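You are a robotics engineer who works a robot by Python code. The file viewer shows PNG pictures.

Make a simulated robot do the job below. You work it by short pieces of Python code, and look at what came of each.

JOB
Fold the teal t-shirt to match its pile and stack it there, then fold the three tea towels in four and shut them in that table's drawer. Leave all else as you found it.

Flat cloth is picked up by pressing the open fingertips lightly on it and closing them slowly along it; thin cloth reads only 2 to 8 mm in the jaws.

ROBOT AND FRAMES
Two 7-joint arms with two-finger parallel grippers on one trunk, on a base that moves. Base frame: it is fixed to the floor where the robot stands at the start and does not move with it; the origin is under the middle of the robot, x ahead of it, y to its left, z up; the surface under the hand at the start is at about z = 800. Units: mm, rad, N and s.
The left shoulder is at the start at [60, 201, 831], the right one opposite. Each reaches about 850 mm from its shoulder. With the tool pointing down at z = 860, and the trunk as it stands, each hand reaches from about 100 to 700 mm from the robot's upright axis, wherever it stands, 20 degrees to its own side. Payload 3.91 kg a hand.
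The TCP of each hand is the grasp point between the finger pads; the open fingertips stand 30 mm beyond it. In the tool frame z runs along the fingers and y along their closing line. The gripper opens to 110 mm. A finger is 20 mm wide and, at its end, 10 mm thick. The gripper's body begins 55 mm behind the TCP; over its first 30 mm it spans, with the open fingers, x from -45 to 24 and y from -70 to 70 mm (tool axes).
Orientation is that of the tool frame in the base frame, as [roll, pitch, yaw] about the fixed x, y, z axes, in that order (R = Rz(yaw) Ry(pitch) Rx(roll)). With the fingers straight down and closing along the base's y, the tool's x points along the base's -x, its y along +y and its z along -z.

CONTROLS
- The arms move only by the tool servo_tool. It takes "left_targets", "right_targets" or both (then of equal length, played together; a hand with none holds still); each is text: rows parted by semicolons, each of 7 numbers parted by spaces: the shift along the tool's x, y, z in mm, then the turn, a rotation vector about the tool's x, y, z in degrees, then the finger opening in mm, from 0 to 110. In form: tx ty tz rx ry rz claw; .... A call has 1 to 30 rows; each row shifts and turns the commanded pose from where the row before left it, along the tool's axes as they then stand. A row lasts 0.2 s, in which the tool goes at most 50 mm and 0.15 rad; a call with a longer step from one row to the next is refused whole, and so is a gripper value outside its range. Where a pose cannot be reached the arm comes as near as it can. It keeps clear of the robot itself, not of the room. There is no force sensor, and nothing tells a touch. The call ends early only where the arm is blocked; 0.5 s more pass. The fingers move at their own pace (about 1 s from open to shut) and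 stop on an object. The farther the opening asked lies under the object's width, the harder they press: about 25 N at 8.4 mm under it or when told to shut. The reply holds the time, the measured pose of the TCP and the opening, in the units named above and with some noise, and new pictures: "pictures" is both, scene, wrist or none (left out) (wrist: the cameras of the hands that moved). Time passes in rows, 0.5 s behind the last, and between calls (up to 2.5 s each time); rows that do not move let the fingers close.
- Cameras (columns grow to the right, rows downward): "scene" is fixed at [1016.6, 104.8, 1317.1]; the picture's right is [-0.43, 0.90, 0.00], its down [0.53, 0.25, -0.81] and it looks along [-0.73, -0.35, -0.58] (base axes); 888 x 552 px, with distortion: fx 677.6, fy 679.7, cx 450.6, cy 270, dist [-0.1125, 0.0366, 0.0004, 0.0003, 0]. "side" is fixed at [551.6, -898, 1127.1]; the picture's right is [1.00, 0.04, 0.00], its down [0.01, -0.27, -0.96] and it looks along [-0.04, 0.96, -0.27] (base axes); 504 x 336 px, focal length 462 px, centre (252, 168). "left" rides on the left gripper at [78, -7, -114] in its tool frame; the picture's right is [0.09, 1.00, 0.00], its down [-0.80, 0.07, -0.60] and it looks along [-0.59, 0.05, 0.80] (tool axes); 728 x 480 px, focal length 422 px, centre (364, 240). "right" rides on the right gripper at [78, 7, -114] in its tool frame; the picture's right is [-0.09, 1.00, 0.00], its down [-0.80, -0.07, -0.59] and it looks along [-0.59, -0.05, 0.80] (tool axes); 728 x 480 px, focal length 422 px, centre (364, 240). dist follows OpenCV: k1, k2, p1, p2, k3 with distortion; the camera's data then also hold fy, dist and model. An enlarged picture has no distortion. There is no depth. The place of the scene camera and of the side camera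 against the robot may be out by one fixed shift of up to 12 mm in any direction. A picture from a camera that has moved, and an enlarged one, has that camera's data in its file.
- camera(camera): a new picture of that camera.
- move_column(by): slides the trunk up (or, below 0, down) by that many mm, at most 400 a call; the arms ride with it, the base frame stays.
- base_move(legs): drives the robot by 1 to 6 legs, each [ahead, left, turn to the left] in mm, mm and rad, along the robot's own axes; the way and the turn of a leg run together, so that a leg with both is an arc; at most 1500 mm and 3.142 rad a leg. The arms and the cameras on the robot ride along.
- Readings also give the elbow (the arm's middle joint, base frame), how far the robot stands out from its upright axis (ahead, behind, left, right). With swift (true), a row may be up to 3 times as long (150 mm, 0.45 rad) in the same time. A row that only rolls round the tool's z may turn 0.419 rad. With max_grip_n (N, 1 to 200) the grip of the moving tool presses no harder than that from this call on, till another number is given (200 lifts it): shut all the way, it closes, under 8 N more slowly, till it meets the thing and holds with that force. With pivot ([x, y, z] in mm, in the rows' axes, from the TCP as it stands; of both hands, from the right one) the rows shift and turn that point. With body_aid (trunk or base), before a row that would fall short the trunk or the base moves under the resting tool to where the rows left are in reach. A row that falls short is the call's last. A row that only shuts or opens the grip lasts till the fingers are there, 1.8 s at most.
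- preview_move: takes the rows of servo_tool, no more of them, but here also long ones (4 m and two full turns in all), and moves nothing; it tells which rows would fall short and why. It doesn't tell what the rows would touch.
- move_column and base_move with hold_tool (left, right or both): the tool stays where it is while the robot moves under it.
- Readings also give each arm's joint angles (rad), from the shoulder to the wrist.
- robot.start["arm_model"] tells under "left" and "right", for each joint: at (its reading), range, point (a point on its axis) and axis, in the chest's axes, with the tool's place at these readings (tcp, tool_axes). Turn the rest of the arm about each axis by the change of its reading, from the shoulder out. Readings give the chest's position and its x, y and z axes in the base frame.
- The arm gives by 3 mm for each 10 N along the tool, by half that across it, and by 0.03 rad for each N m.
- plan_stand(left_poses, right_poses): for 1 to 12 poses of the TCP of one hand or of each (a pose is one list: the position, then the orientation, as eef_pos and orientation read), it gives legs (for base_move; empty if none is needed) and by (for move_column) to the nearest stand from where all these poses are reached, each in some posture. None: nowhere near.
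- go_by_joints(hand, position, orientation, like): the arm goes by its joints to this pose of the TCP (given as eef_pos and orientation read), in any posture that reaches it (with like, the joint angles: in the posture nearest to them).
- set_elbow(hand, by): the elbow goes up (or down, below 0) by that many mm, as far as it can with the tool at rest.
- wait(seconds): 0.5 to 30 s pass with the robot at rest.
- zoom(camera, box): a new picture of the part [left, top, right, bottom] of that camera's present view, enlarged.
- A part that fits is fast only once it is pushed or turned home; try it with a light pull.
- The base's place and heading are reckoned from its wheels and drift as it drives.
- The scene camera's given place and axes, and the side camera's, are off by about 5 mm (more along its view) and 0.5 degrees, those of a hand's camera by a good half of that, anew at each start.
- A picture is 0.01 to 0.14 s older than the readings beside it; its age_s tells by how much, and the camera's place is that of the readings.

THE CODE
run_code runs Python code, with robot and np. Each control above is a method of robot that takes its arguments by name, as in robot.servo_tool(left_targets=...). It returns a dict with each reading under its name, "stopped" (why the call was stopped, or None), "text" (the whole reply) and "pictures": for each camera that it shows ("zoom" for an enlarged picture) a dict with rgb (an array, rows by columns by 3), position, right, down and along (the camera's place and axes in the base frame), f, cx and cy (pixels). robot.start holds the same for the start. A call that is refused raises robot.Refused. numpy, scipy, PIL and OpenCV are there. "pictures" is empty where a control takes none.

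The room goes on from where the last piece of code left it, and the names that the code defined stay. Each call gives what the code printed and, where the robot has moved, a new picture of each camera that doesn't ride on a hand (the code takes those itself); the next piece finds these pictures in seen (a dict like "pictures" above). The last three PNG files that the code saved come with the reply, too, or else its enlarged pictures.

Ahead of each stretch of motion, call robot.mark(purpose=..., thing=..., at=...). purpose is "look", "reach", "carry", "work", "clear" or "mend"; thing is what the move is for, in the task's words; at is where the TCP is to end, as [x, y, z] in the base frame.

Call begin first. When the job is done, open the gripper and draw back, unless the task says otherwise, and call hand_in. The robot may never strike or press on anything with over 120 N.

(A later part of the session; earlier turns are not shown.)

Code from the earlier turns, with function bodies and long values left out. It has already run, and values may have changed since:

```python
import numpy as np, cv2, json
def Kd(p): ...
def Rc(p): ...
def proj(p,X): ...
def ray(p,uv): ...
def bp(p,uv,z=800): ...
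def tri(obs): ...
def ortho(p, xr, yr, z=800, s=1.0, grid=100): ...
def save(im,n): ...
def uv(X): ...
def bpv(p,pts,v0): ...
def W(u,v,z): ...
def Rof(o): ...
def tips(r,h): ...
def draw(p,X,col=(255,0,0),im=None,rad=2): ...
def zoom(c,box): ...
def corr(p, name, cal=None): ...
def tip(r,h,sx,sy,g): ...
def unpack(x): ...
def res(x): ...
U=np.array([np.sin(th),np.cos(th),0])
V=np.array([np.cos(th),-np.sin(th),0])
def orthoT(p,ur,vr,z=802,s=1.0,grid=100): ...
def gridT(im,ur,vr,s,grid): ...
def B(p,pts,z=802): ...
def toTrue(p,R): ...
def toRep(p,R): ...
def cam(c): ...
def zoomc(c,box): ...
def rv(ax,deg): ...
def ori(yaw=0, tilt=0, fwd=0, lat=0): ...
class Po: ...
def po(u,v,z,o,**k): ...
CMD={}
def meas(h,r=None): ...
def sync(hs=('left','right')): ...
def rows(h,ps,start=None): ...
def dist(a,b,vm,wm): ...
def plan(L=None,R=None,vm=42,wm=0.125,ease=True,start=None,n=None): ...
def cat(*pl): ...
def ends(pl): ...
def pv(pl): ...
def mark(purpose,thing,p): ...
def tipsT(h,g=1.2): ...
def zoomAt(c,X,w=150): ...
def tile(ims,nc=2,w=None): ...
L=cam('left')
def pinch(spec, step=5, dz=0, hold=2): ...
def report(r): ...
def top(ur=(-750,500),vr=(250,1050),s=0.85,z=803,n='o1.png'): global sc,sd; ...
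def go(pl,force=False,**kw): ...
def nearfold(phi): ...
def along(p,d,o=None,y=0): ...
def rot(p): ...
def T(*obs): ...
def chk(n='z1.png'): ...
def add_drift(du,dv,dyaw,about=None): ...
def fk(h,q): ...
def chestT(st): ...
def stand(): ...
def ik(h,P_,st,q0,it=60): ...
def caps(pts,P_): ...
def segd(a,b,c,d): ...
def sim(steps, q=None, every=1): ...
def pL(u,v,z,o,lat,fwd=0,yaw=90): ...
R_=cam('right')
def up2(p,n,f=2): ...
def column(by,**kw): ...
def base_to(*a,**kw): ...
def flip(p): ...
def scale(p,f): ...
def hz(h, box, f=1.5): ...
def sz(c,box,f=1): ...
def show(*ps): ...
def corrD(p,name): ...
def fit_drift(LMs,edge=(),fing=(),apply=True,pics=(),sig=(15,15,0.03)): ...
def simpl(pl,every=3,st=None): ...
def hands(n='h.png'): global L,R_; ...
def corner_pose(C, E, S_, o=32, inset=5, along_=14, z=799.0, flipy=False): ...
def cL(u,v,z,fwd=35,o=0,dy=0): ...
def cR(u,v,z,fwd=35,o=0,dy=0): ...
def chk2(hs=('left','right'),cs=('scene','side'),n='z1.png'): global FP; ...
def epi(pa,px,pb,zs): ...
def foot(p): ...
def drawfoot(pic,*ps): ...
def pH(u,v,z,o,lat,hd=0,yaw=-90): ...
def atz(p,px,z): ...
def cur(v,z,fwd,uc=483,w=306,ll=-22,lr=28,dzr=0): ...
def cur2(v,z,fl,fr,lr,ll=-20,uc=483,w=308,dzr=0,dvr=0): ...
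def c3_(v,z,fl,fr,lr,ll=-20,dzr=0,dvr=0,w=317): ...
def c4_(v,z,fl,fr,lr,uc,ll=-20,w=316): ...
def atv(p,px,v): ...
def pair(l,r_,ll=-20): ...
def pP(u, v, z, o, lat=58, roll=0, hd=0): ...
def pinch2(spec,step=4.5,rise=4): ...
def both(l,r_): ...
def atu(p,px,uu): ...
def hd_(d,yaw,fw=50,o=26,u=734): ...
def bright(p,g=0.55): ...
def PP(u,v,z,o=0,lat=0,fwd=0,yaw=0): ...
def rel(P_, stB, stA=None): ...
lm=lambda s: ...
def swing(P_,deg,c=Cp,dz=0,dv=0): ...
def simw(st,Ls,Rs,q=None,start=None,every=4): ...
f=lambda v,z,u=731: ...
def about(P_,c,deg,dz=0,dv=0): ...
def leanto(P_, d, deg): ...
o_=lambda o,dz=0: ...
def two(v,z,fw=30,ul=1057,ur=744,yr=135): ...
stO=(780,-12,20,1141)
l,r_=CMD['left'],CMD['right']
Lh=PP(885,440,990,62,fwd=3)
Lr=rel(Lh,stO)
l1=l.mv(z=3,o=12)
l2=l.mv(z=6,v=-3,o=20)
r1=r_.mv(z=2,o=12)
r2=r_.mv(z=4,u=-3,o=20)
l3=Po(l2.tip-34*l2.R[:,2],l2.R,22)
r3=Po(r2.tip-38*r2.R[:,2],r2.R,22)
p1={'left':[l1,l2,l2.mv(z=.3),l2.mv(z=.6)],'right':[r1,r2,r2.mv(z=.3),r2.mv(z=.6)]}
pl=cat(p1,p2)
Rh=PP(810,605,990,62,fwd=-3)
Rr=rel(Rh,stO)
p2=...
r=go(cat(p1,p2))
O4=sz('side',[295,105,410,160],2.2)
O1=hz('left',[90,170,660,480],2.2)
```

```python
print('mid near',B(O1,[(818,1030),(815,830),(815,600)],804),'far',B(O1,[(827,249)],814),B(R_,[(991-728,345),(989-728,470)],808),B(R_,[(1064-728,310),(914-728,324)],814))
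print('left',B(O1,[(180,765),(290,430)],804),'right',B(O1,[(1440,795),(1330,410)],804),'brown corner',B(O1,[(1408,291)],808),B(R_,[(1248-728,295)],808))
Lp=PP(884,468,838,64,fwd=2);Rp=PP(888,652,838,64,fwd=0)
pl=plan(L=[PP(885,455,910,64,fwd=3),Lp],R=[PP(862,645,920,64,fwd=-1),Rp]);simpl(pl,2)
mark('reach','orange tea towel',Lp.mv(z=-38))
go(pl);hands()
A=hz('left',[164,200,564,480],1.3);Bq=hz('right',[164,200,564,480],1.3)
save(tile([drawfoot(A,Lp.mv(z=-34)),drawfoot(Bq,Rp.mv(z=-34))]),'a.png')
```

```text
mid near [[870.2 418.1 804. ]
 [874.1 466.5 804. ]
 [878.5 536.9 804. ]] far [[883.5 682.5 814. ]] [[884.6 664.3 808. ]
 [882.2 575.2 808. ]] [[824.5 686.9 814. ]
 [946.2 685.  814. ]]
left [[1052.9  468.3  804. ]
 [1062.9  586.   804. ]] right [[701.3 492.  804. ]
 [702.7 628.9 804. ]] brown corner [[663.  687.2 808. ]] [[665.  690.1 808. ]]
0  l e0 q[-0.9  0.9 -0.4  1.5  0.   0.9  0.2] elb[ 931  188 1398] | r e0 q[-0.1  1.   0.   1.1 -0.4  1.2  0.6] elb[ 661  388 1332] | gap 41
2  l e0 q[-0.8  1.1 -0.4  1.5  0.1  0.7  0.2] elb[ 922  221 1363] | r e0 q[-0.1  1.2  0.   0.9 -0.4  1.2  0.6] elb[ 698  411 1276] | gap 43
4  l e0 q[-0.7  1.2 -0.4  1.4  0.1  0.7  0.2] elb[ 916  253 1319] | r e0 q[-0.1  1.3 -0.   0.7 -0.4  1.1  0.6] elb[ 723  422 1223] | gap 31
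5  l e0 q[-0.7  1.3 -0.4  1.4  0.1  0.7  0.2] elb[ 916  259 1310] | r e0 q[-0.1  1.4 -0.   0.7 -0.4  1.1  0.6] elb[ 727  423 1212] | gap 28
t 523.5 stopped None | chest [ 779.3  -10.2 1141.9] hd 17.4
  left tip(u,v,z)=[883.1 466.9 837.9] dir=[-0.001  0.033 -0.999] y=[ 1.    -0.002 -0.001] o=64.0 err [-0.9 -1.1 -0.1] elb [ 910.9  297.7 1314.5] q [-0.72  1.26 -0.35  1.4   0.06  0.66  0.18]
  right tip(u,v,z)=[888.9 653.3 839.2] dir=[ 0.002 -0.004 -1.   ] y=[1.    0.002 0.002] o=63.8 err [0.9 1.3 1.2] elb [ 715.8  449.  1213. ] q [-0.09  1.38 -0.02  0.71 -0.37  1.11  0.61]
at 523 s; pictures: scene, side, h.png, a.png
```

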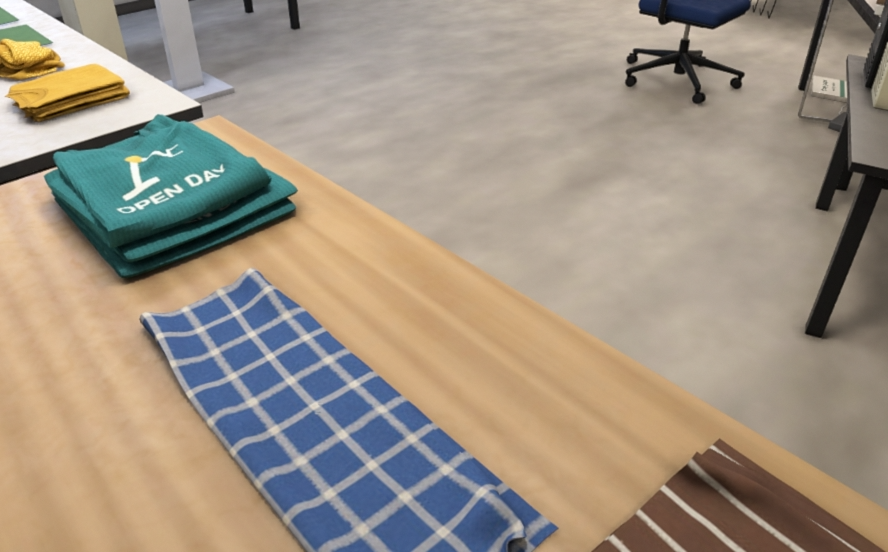

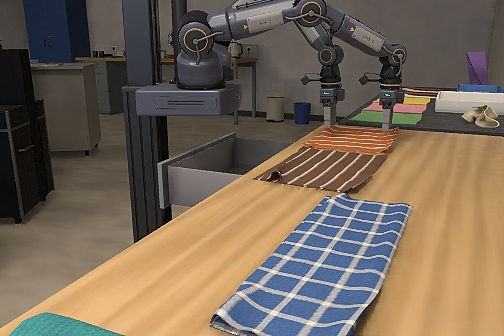

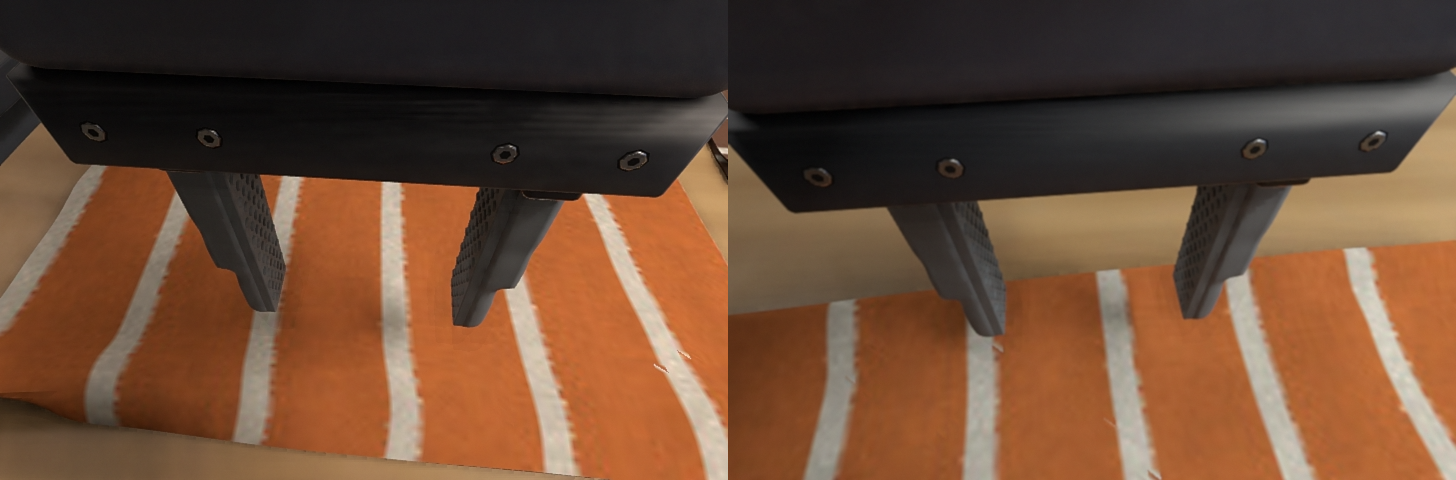

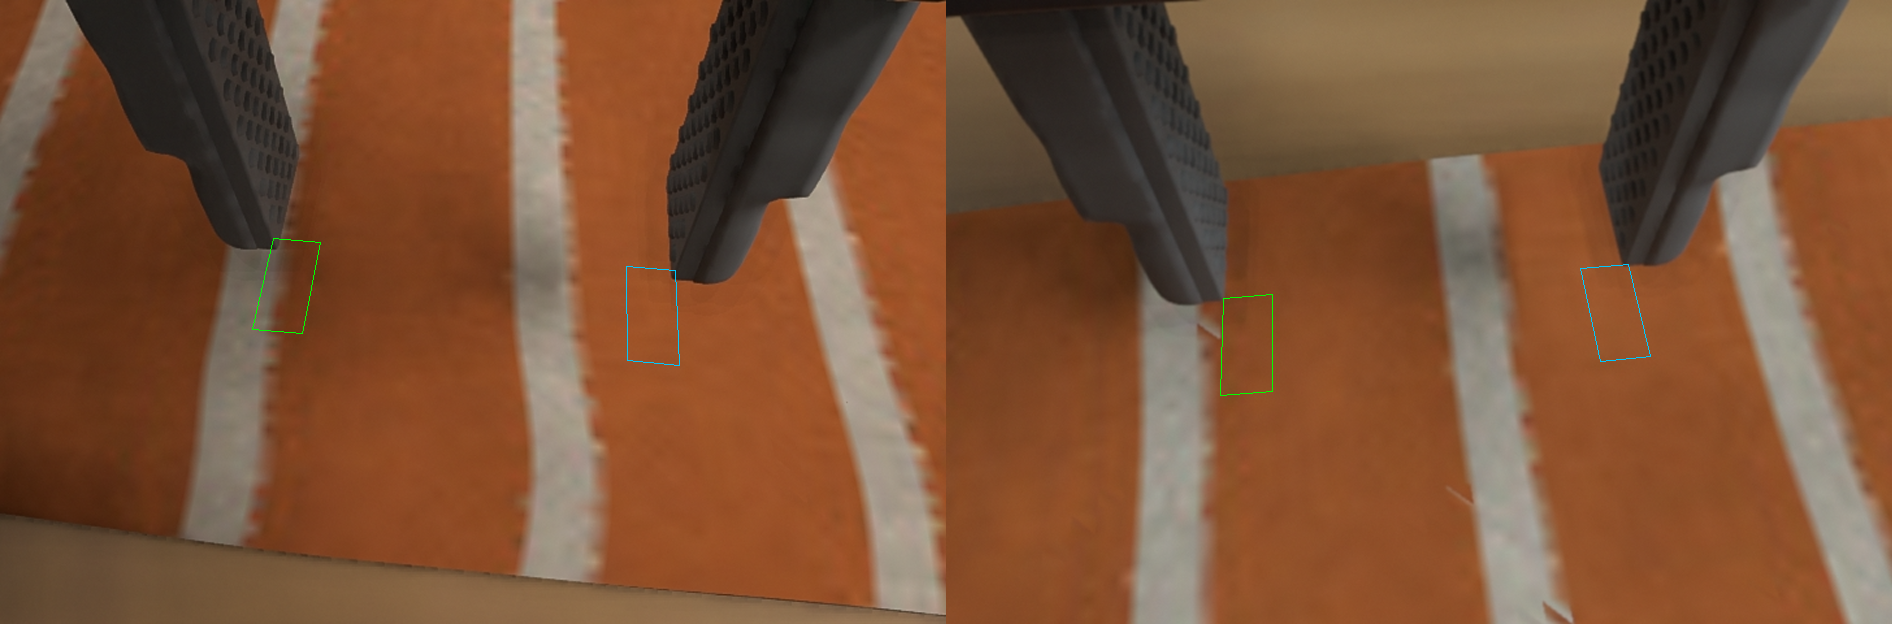

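```python
Lp=PP(877,468,800.3,64,fwd=1);Rp=PP(884,659,800.3,64,fwd=1)
pl={'left':[Lp.mv(z=26,u=2),Lp.mv(z=13),Lp.mv(z=5),Lp],'right':[Rp.mv(z=26,v=-2,u=1),Rp.mv(z=13),Rp.mv(z=5),Rp]}
go(pl)
e=[uv(meas(h).tip-CMD[h].tip)[0][2] for h in('left','right')];print(e)
if min(e)>1.5:
    mark('work','orange tea towel',CMD['left'].mv(z=4))
    go(pinch2({'left':0,'right':0}))
hands()
A=hz('left',[244,220,484,440],1.3);Bq=hz('right',[244,220,484,440],1.3)
save(tile([bright(A,.7),bright(Bq,.7)]),'a.png')
O4=sz('side',[295,105,410,160],2.2);save(bright(O4,0.8),'b.png')
```

```text
t 524.6 stopped None | chest [ 779.3  -10.7 1142.1] hd 17.4
  left tip(u,v,z)=[876.3 467.6 802.7] dir=[ 0.001  0.013 -1.   ] y=[ 1.    -0.001  0.001] o=63.9 err [-0.7 -0.4  2.4] elb [ 902.3  312.1 1284.5] q [-0.7   1.36 -0.34  1.33  0.06  0.65  0.19]
  right tip(u,v,z)=[884.9 660.5 802. ] dir=[ 0.001  0.017 -1.   ] y=[1.    0.004 0.001] o=63.8 err [0.9 1.5 1.7] elb [ 715.5  459.2 1188.3] q [-0.06  1.46 -0.03  0.66 -0.38  1.06  0.6 ]
[np.float64(2.4), np.float64(1.7)]
t 540.6 stopped None | chest [ 779.3  -10.2 1141.8] hd 17.4
  left tip(u,v,z)=[875.9 467.5 805.5] dir=[ 0.006  0.016 -1.   ] y=[ 1.    -0.005  0.006] o=6.5 err [-1.1 -0.5  0.9] elb [ 902.7  309.  1286.5] q [-0.71  1.35 -0.34  1.34  0.06  0.65  0.19]
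  right tip(u,v,z)=[884.1 659.  804.1] dir=[ 0.003  0.016 -1.   ] y=[ 1.    -0.001  0.003] o=6.5 err [ 0.1  0.  -0.5] elb [ 712.9  456.7 1192.3] q [-0.06  1.44 -0.03  0.68 -0.38  1.05  0.6 ]
at 541 s; pictures: scene, side, h.png, a.png, b.png
```

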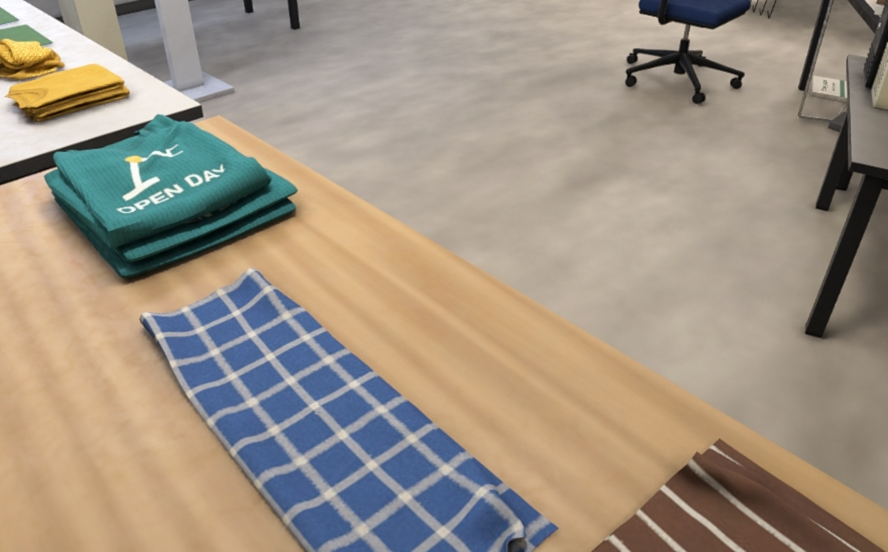

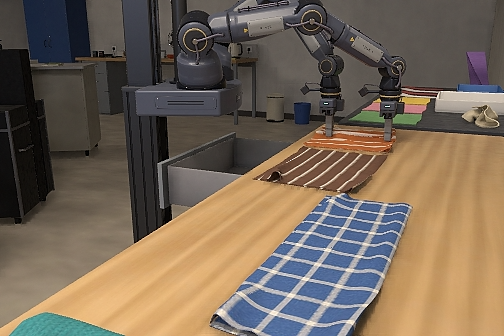

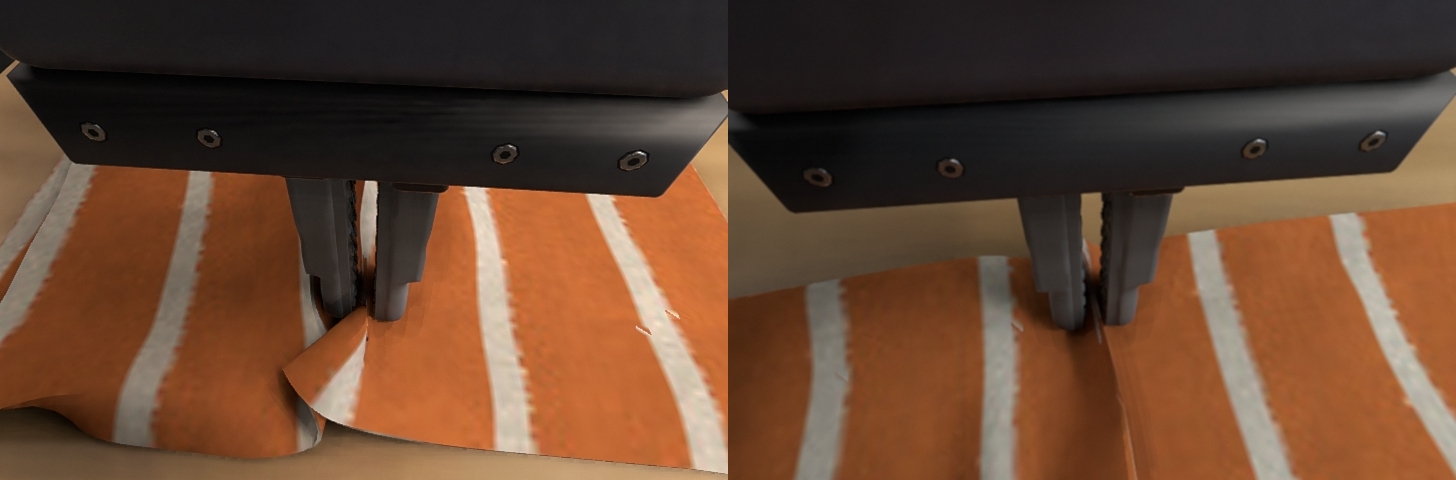

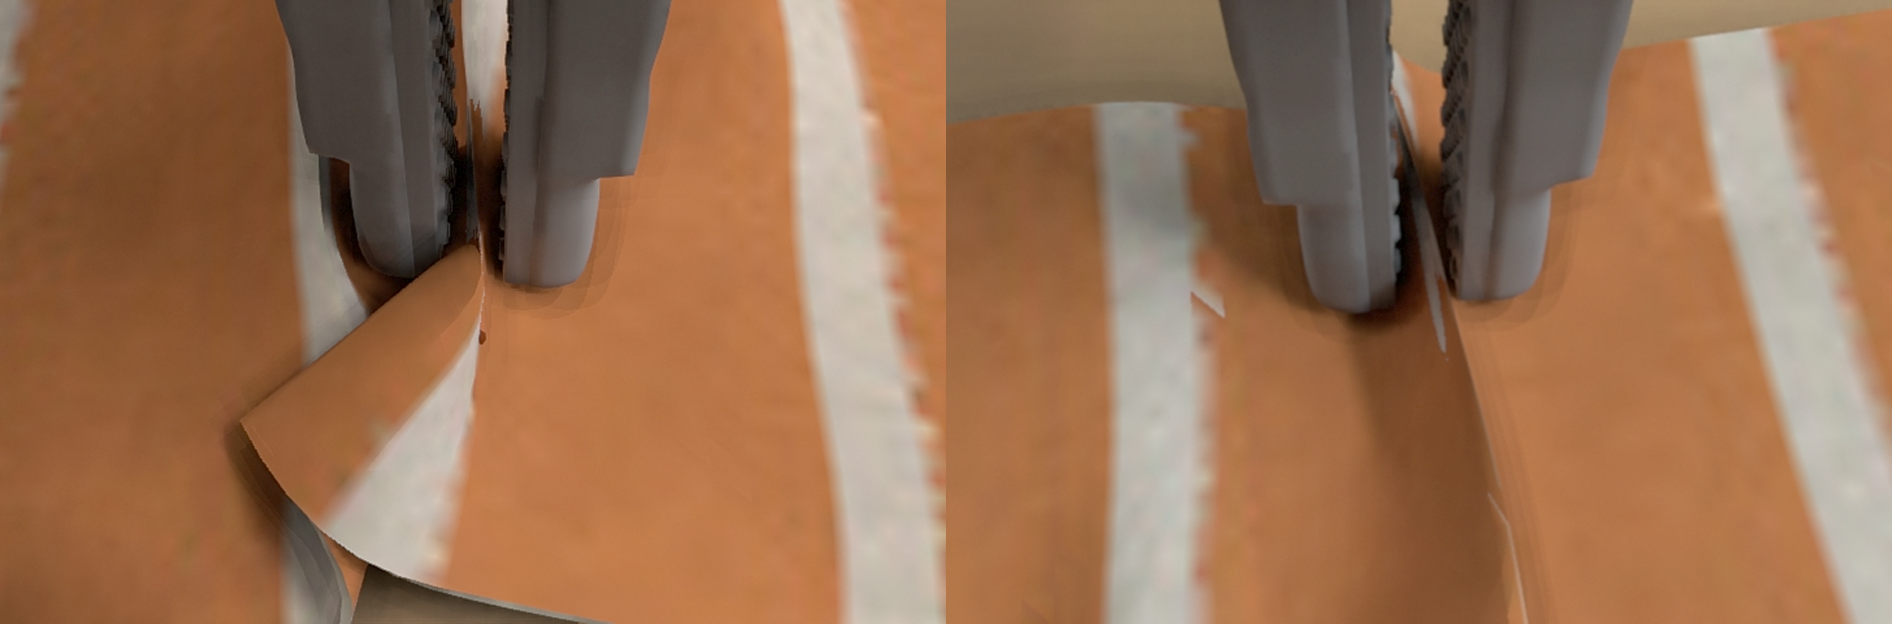

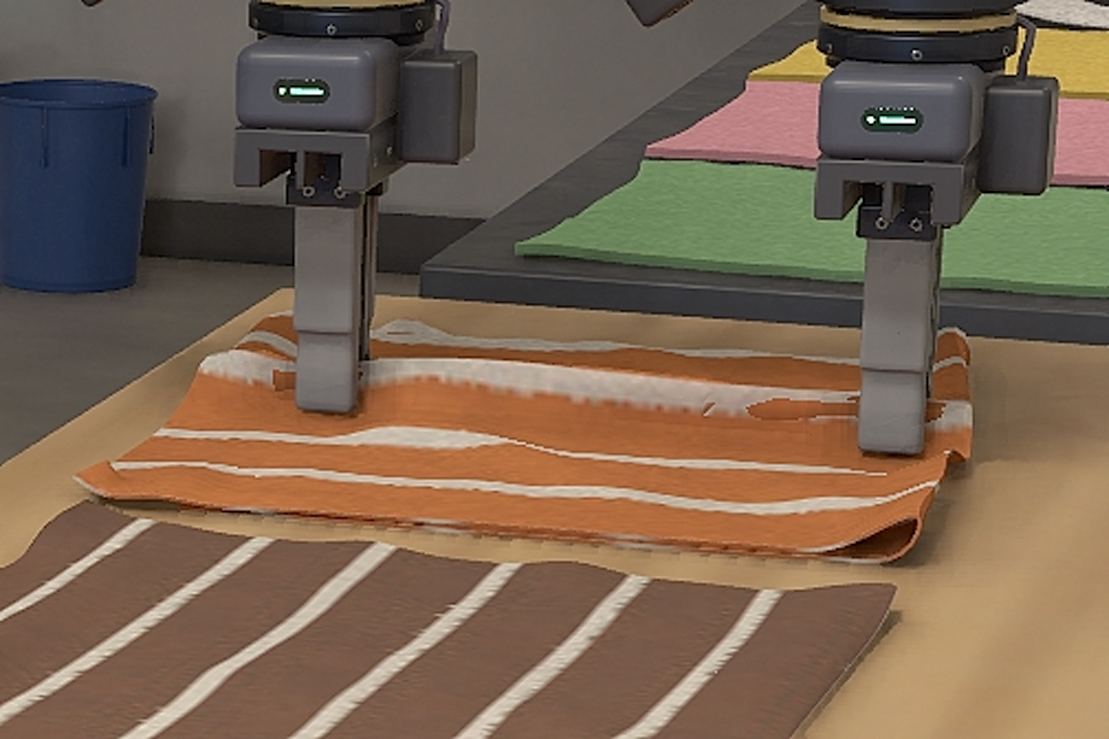

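```python
l,r_=CMD['left'],CMD['right']
Lw=[l.mv(z=25),l.mv(z=100,v=-2),l.mv(z=200,v=-3)]
Rw=[r_.mv(z=25),r_.mv(z=100,v=0,u=-3),r_.mv(z=200,v=0,u=-7)]
pl=plan(L=Lw,R=Rw,vm=20)
mark('work','orange tea towel',Lw[-1])
go(pl);hands()
O2=sz('side',[280,40,420,160],2.0);save(O2['rgb'],'b.png')
```

```text
t 543.4 stopped None | chest [ 779.2  -10.3 1141.7] hd 17.4
  left tip(u,v,z)=[ 876.8  465.7 1005.2] dir=[ 0.006  0.018 -1.   ] y=[ 1.    -0.005  0.006] o=6.5 err [-0.2  0.7  0.6] elb [ 924.7  231.6 1393.1] q [-0.85  0.97 -0.4   1.35  0.03  1.04  0.21]
  right tip(u,v,z)=[ 877.3  657.9 1004.7] dir=[ 0.004  0.016 -1.   ] y=[ 1.    -0.001  0.004] o=6.5 err [ 0.3 -1.1  0.1] elb [ 697.7  423.  1300.5] q [-0.16  1.11 -0.02  0.72 -0.34  1.36  0.58]
at 544 s; pictures: scene, side, h.png, b.png
```

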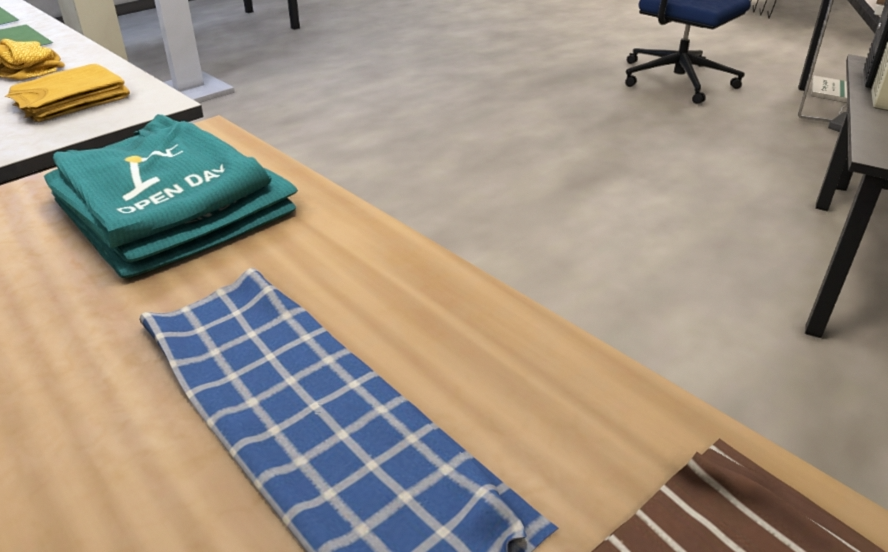

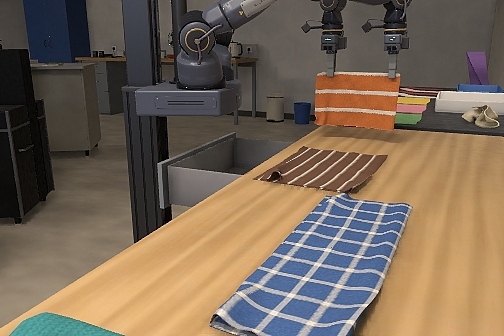

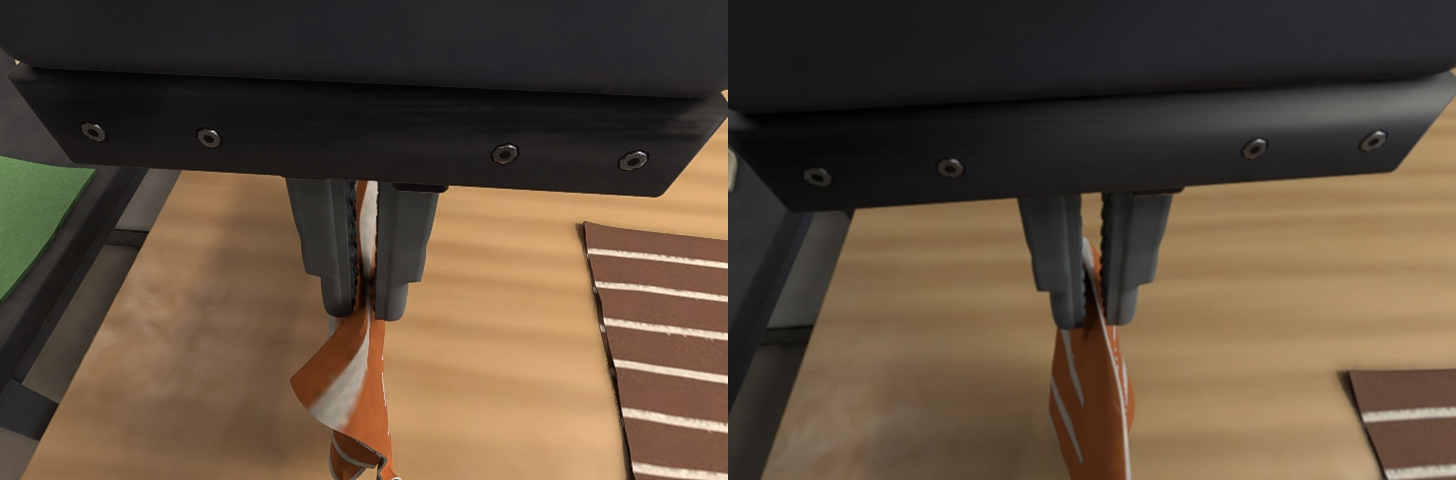

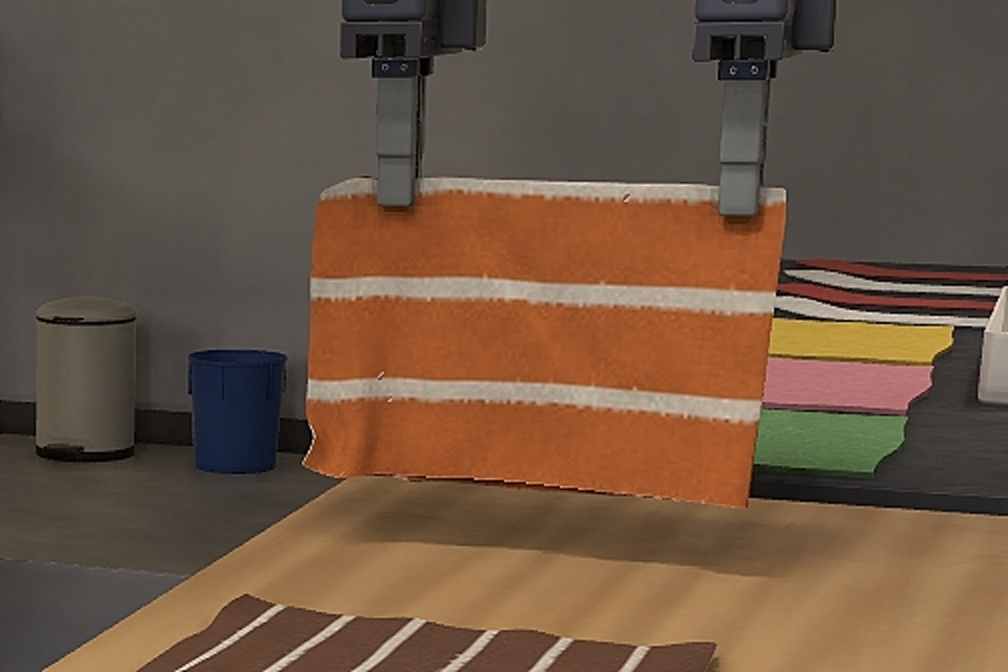

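```python
def hull(P_):
    # sample points of hand: body, wrist, camera box (tool frame from TCP)
    pts=[]
    for x in(-45,24):
        for y in(-70,-35,0,35,70):
            for z in(-55,-85,-110): pts.append((x,y,z))
    for a in np.linspace(0,2*np.pi,12,endpoint=False):
        for z in(-110,-140,-170,-200,-240): pts.append((50*np.cos(a),50*np.sin(a),z))
    for s in(-22,0,22):
        for b in(0,27):
            for y in(-32,0,32): pts.append((78+.8*s+.59*b,y,-114+.6*s-.8*b))
    for x in(-10,10):
        for s in(-1,1):
            pts.append((x,s*(P_.o/2+10),30));pts.append((x,s*(P_.o/2+22),-10))
    return P_.tcp+np.array(pts)@P_.R.T
DRW=dict(vin=55,u0=507,u1=963,zf=633)
def boxes():
    d=DRW
    return {'front':((d['u0']-33,d['u1']+33),(d['vin']-17,d['vin']),(620,763)),'wallR':((d['u0']-12,d['u0']),(d['vin'],600),(620,751)),'wallL':((d['u1'],d['u1']+12),(d['vin'],600),(620,751)),'floor':((d['u0'],d['u1']),(d['vin'],600),(620,d['zf'])),'table':((-768,1120),(378,1000),(773,799.5))}
def clear(ps):
    out={}
    for n,b in boxes().items():
        b=np.array(b,float);m=1e9
        for P_ in ps:
            X=hull(P_);X=np.c_[X@U,X@V,X[:,2]];d=np.linalg.norm(np.maximum(0,np.maximum(b[:,0]-X,X-b[:,1])),axis=1).min();m=min(m,d)
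        out[n]=round(m)
    return out
def laypath(u0,sg,Lt,vn,vf,zs=633,zend=678,lean=32,fn=1,ff=3,yf=0,yn=0):
    aend=np.degrees(np.arccos((zend-zs)/(Lt-4)));N=[];F=[]
    pts=[(0,Lt+14,0),(13,Lt-1,1)]+[((Lt-4)*np.sin(np.radians(a)),(Lt-4)*np.cos(np.radians(a)),lean*a/aend) for a in (20,40,58,aend)]
    for du,dz,la in pts:
        N.append(PP(u0+sg*du,vn,zs+dz,0,lat=-sg*la,fwd=fn,yaw=yn));F.append(PP(u0+sg*du,vf,zs+dz,0,lat=-sg*la,fwd=ff,yaw=yf))
    return N,F
N,F=laypath(529,1,166,123,316)
for a in N: print(a)
N0=[N[0].mv(z=190),N[0].mv(z=90)]+N;F0=[F[0].mv(z=190),F[0].mv(z=90)]+F
pp=plan(L=N0[1:],R=F0[1:],start={'left':N0[0],'right':F0[0]},vm=25)
print(clear(pp['left']),clear(pp['right']))
for st in [(620,-235,20,1142),(640,-215,12,1142),(600,-215,12,1142)]:
    print(st)
    Lr_=[rel(p,st) for p in N0];Rr_=[rel(p,st) for p in F0]
    print(robot.preview_move(left_targets=rows('left',Lr_),right_targets=rows('right',Rr_))['text'])
    sim([(st,a,b) for a,b in zip(N0,F0)],every=2)
```

```text
tip(u,v,z)=[529. 123. 813.] dir=[ 0.     0.017 -1.   ] y=[1. 0. 0.] o=0.0
tip(u,v,z)=[542. 123. 798.] dir=[-0.017  0.017 -1.   ] y=[ 1.     0.    -0.017] o=0.0
tip(u,v,z)=[584.4 123.  785.2] dir=[-0.151  0.017 -0.988] y=[ 0.989  0.003 -0.151] o=0.0
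tip(u,v,z)=[633.1 123.  757.1] dir=[-0.298  0.017 -0.954] y=[ 0.955  0.005 -0.298] o=0.0
tip(u,v,z)=[666.4 123.  718.8] dir=[-0.425  0.016 -0.905] y=[ 0.905  0.007 -0.425] o=0.0
tip(u,v,z)=[684.6 123.  678. ] dir=[-0.53   0.015 -0.848] y=[ 0.848  0.009 -0.53 ] o=0.0
{'front': 14, 'wallR': 56, 'wallL': 145, 'floor': 40, 'table': 207} {'front': 145, 'wallR': 55, 'wallL': 145, 'floor': 39, 'table': 18}
(620, -235, 20, 1142)
every row is in reach
0  l e0 q[-1.3  1.  -0.3  1.5  0.1  1.   0.6] elb[ 677  -99 1404] | r e0 q[ 0.   0.5 -0.1  1.7 -0.4  0.9  0.5] elb[ 410   79 1419] | gap 27
2  l e0 q[-1.2  1.4 -0.3  1.5  0.2  0.6  0.6] elb[ 624  -33 1303] | r e0 q[ 0.1  0.9 -0.2  1.7 -0.5  0.5  0.6] elb[ 453  175 1322] | gap 27
4  l e0 q[-0.9  1.3 -0.2  1.7  0.2  0.3  0.3] elb[ 698   18 1302] | r e0 q[-0.1  1.1 -0.3  1.6 -0.5  0.5  0.8] elb[ 545  177 1292] | gap 27
6  l e0 q[-0.2  1.4  0.1  1.7 -0.   0.1 -0.1] elb[ 895   75 1212] | r e0 q[-0.3  1.6 -0.3  1.1 -0.5  0.9  1. ] elb[ 656  155 1182] | gap 27
7  l e0 q[ 0.   1.6  0.2  1.6 -0.1  0.2 -0.2] elb[ 962   62 1143] | r e0 q[-0.3  1.8 -0.4  0.7 -0.4  1.1  1. ] elb[ 673  141 1105] | gap 28
(640, -215, 12, 1142)
every row is in reach
0  l e0 q[-1.3  1.  -0.4  1.6  0.1  1.   0.7] elb[ 690  -80 1415] | r e0 q[-0.1  0.6 -0.   1.7 -0.4  0.9  0.5] elb[ 409   77 1416] | gap 27
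2  l e0 q[-1.2  1.4 -0.3  1.6  0.2  0.5  0.6] elb[ 625  -13 1313] | r e0 q[ 0.   1.  -0.1  1.7 -0.5  0.5  0.6] elb[ 449  172 1319] | gap 27
4  l e0 q[-0.9  1.3 -0.2  1.8  0.2  0.2  0.4] elb[ 694   48 1312] | r e0 q[-0.2  1.2 -0.3  1.5 -0.5  0.6  0.8] elb[ 542  175 1290] | gap 27
6  l e0 q[-0.1  1.4  0.1  1.9 -0.1 -0.   0. ] elb[ 898  127 1214] | r e0 q[-0.4  1.6 -0.3  1.  -0.5  0.9  1. ] elb[ 654  155 1181] | gap 27
7  l e0 q[ 0.2  1.5  0.2  1.8 -0.2  0.  -0.1] elb[ 974  114 1141] | r e0 q[-0.4  1.8 -0.3  0.7 -0.5  1.1  1. ] elb[ 673  140 1104] | gap 28
(600, -215, 12, 1142)
every row is in reach
0  l e0 q[-1.2  0.9 -0.4  1.7  0.1  0.9  0.6] elb[ 673  -81 1428] | r e0 q[-0.2  0.6 -0.   1.6 -0.4  0.9  0.6] elb[ 390   85 1412] | gap 27
2  l e0 q[-1.1  1.3 -0.3  1.7  0.2  0.5  0.6] elb[ 605   -2 1325] | r e0 q[-0.1  1.  -0.1  1.6 -0.5  0.5  0.7] elb[ 436  173 1316] | gap 27
4  l e0 q[-0.8  1.3 -0.2  1.9  0.1  0.2  0.4] elb[ 685   61 1317] | r e0 q[-0.3  1.2 -0.2  1.5 -0.5  0.6  0.9] elb[ 523  172 1283] | gap 27
6  l e0 q[-0.   1.3  0.1  1.9 -0.1 -0.  -0. ] elb[ 898  118 1214] | r e0 q[-0.5  1.7 -0.3  0.9 -0.5  1.   1. ] elb[ 627  147 1162] | gap 27
7  l e0 q[ 0.3  1.5  0.2  1.8 -0.3  0.1 -0.2] elb[ 972   97 1142] | r e0 q[-0.4  2.  -0.3  0.4 -0.5  1.3  1. ] elb[ 639  127 1068] | gap 28
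at 545 s; pictures: scene, side
```

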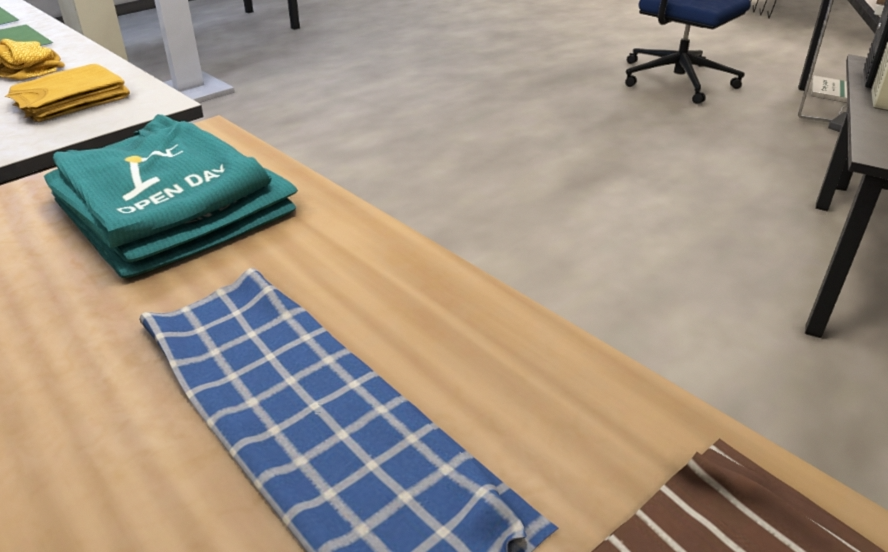

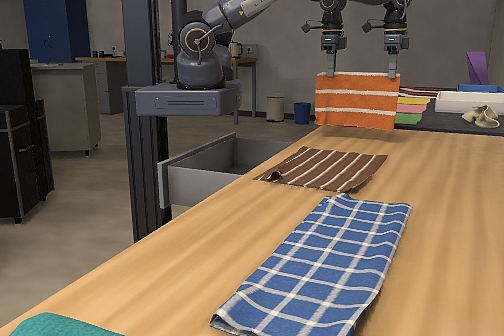

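```python
stL=(620,-228,20,1142)
mark('carry','orange tea towel',N[-1])
base_to(*stL[:3]);hands()
```

```text
leg [-259.111  -75.059   -0.001]
t 547.3 stopped None | chest [ 620.  -231.1 1142.7] hd 17.5
  left tip(u,v,z)=[ 716.9  244.  1004.1] dir=[ 0.006  0.018 -1.   ] y=[ 1.    -0.005  0.006] o=6.5 err [0. 0. 0.] elb [ 775.1    1.2 1397.2] q [-0.85  0.97 -0.4   1.35  0.03  1.04  0.21]
  right tip(u,v,z)=[ 718.3  437.4 1005.6] dir=[ 0.004  0.016 -1.   ] y=[ 1.    -0.003  0.004] o=6.5 err [0. 0. 0.] elb [ 545.8  197.4 1300.4] q [-0.16  1.11 -0.02  0.72 -0.34  1.36  0.58]
at 547 s; pictures: scene, side, h.png
```

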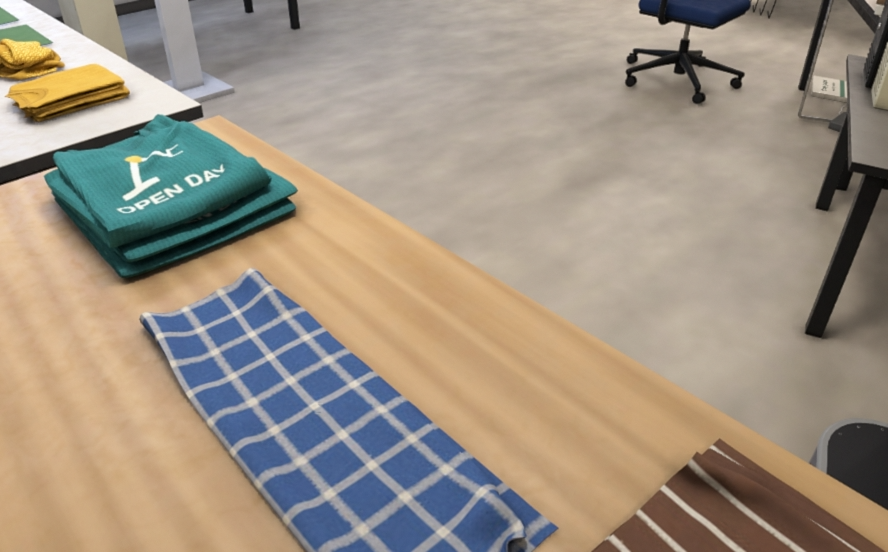

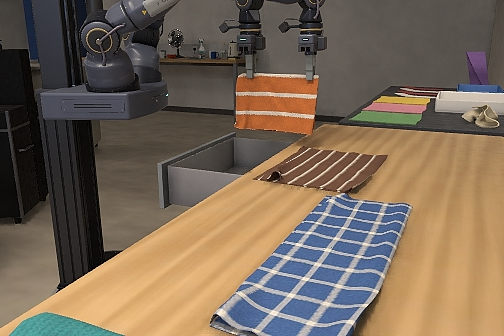

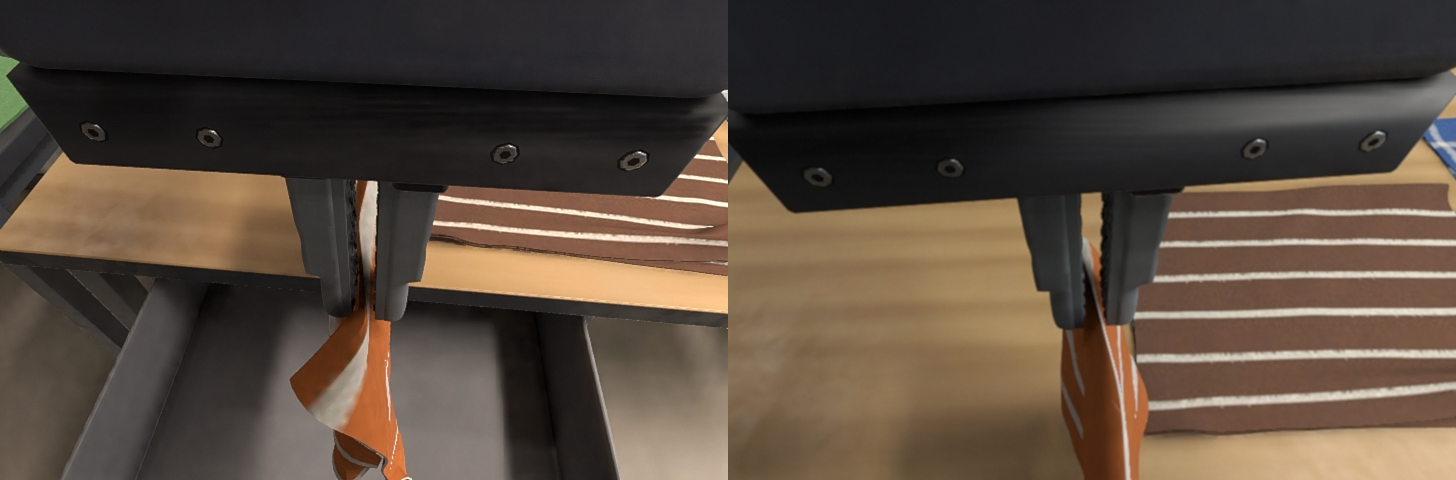

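```python
E1=hz('left',[400,240,728,480],1.3);save(bright(E1,.7),'a.png')
print('edge',B(L,[(2,251),(300,276),(420,287),(726,313)],799.5))
print('wallR top inner',B(L,[(584,320),(618,475)],751),'wallL top',B(L,[(155,282),(66,478)],751))
print('floor lines',B(L,[(207,287),(137,478),(535,315),(557,475)],633))
O2=sz('side',[225,55,345,140],2.2);im=drawfoot(O2,meas('left'),meas('right'));save(im,'b.png')
```

```text
edge [[1099.8  380.8  799.5]
 [ 791.3  377.3  799.5]
 [ 674.8  375.1  799.5]
 [ 396.4  371.7  799.5]]
wallR top inner [[501.4 379.7 751. ]
 [505.4 238.1 751. ]] wallL top [[960.3 385.7 751. ]
 [960.4 195.5 751. ]]
floor lines [[958.4 450.3 633. ]
 [959.  211.9 633. ]
 [503.5 446.  633. ]
 [510.  254.5 633. ]]
at 550 s; pictures: a.png, b.png
```

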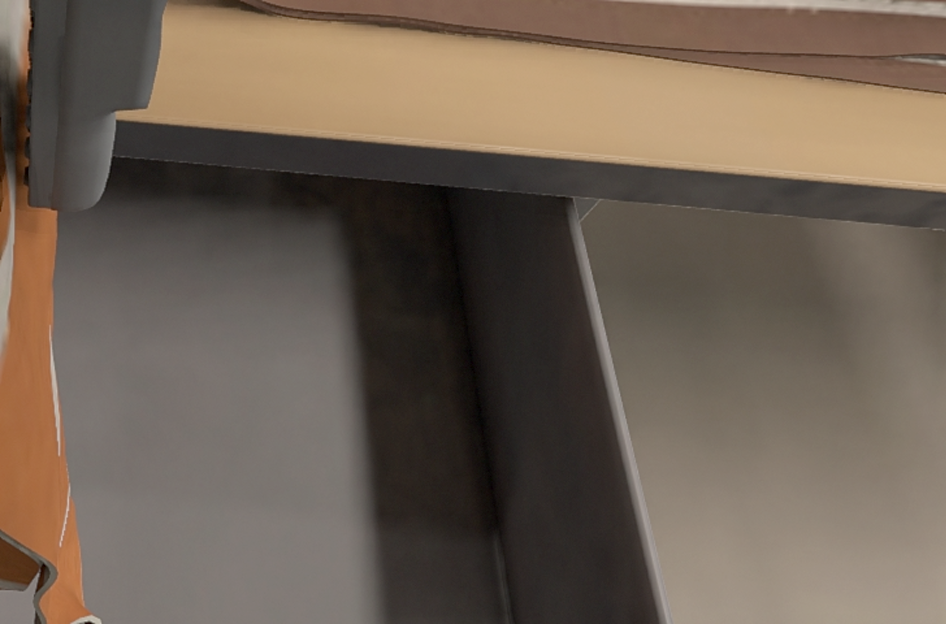

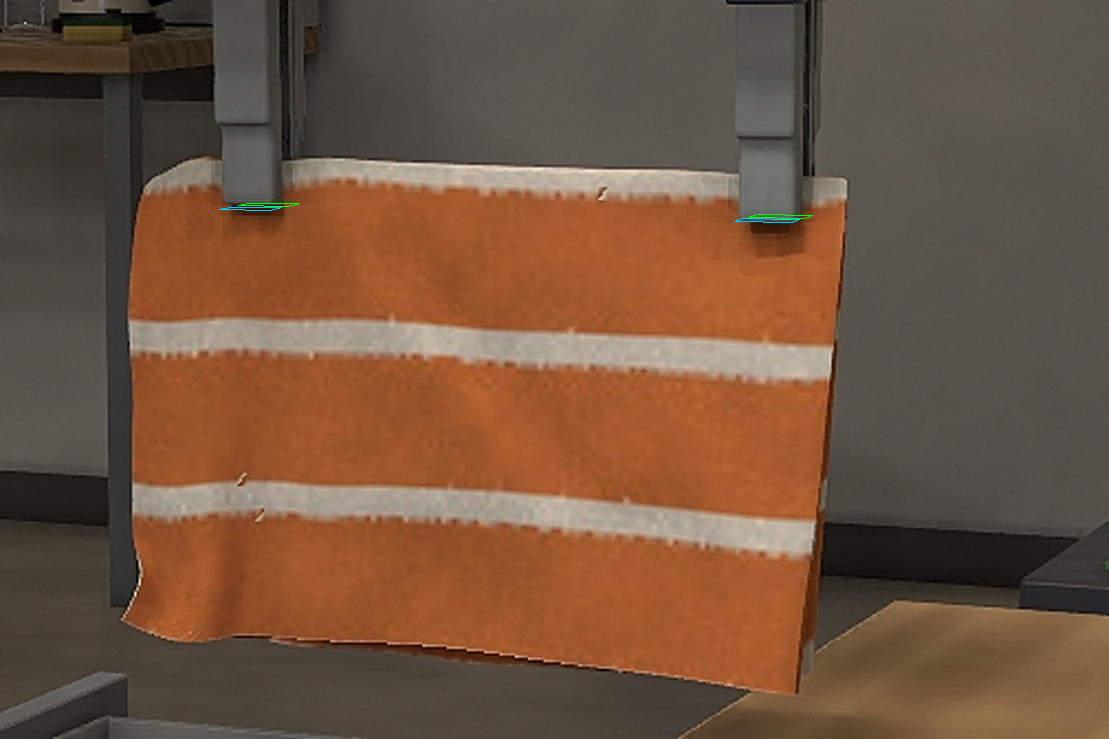

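```python
print([atu(O2,p,712) for p in [(122,620),(190,640),(480,655),(800,690),(845,180),(145,190)]])
DRW.update(vin=52,u0=504,u1=960)
N,F=laypath(530,1,163,120,312.5)
Lw=[PP(640,150,985,0,fwd=1),N[0].mv(z=110,u=14),N[0]];Rw=[PP(640,342.5,985,0,fwd=3),F[0].mv(z=110,u=14),F[0]]
pl=plan(L=Lw,R=Rw,vm=26);print(clear(pl['left']),clear(pl['right']))
for a in pl['right']: print(uv(a.tip)[0],end=' ')
go(pl);hands()
O2=sz('side',[150,90,330,215],2.2);save(bright(O2,.8),'b.png')
```

```text
[array([712., 188., 849.]), array([712., 217., 843.]), array([712., 333., 846.]), array([712., 454., 842.]), array([ 712.,  464., 1020.]), array([ 712.,  200., 1009.])]
{'front': 75, 'wallR': 61, 'wallL': 349, 'floor': 177, 'table': 235} {'front': 234, 'wallR': 61, 'wallL': 349, 'floor': 176, 'table': 57}
[ 710.7  423.4 1005.2] [ 696.   399.4 1002.9] [680.3 378.1 998.8] [663.8 360.1 993.5] [646.5 346.3 987.4] [627.1 336.5 980. ] [602.8 327.5 969. ] [577.7 319.9 954.9] [556.6 314.6 938.6] [544.3 312.5 921. ] [539.1 312.5 901.2] [534.8 312.5 877.8] [531.7 312.5 851.2] [530.1 312.5 822.2] [530.  312.5 810. ] t 553.5 stopped None | chest [ 619.7 -231.1 1142.7] hd 17.5
  left tip(u,v,z)=[530.4 118.2 811.5] dir=[-0.003  0.014 -1.   ] y=[ 1.     0.002 -0.003] o=6.5 err [ 0.4 -1.8  1.5] elb [ 633.7   -4.8 1307.9] q [-1.16  1.38 -0.25  1.5   0.14  0.57  0.59]
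  right tip(u,v,z)=[530.1 311.7 808.1] dir=[-0.001  0.053 -0.999] y=[ 1.    -0.001 -0.001] o=6.5 err [ 0.1 -0.8 -1.9] elb [ 459.5  196.6 1325.8] q [ 0.08  0.94 -0.2   1.72 -0.48  0.42  0.59]
at 554 s; pictures: scene, side, h.png, b.png
```

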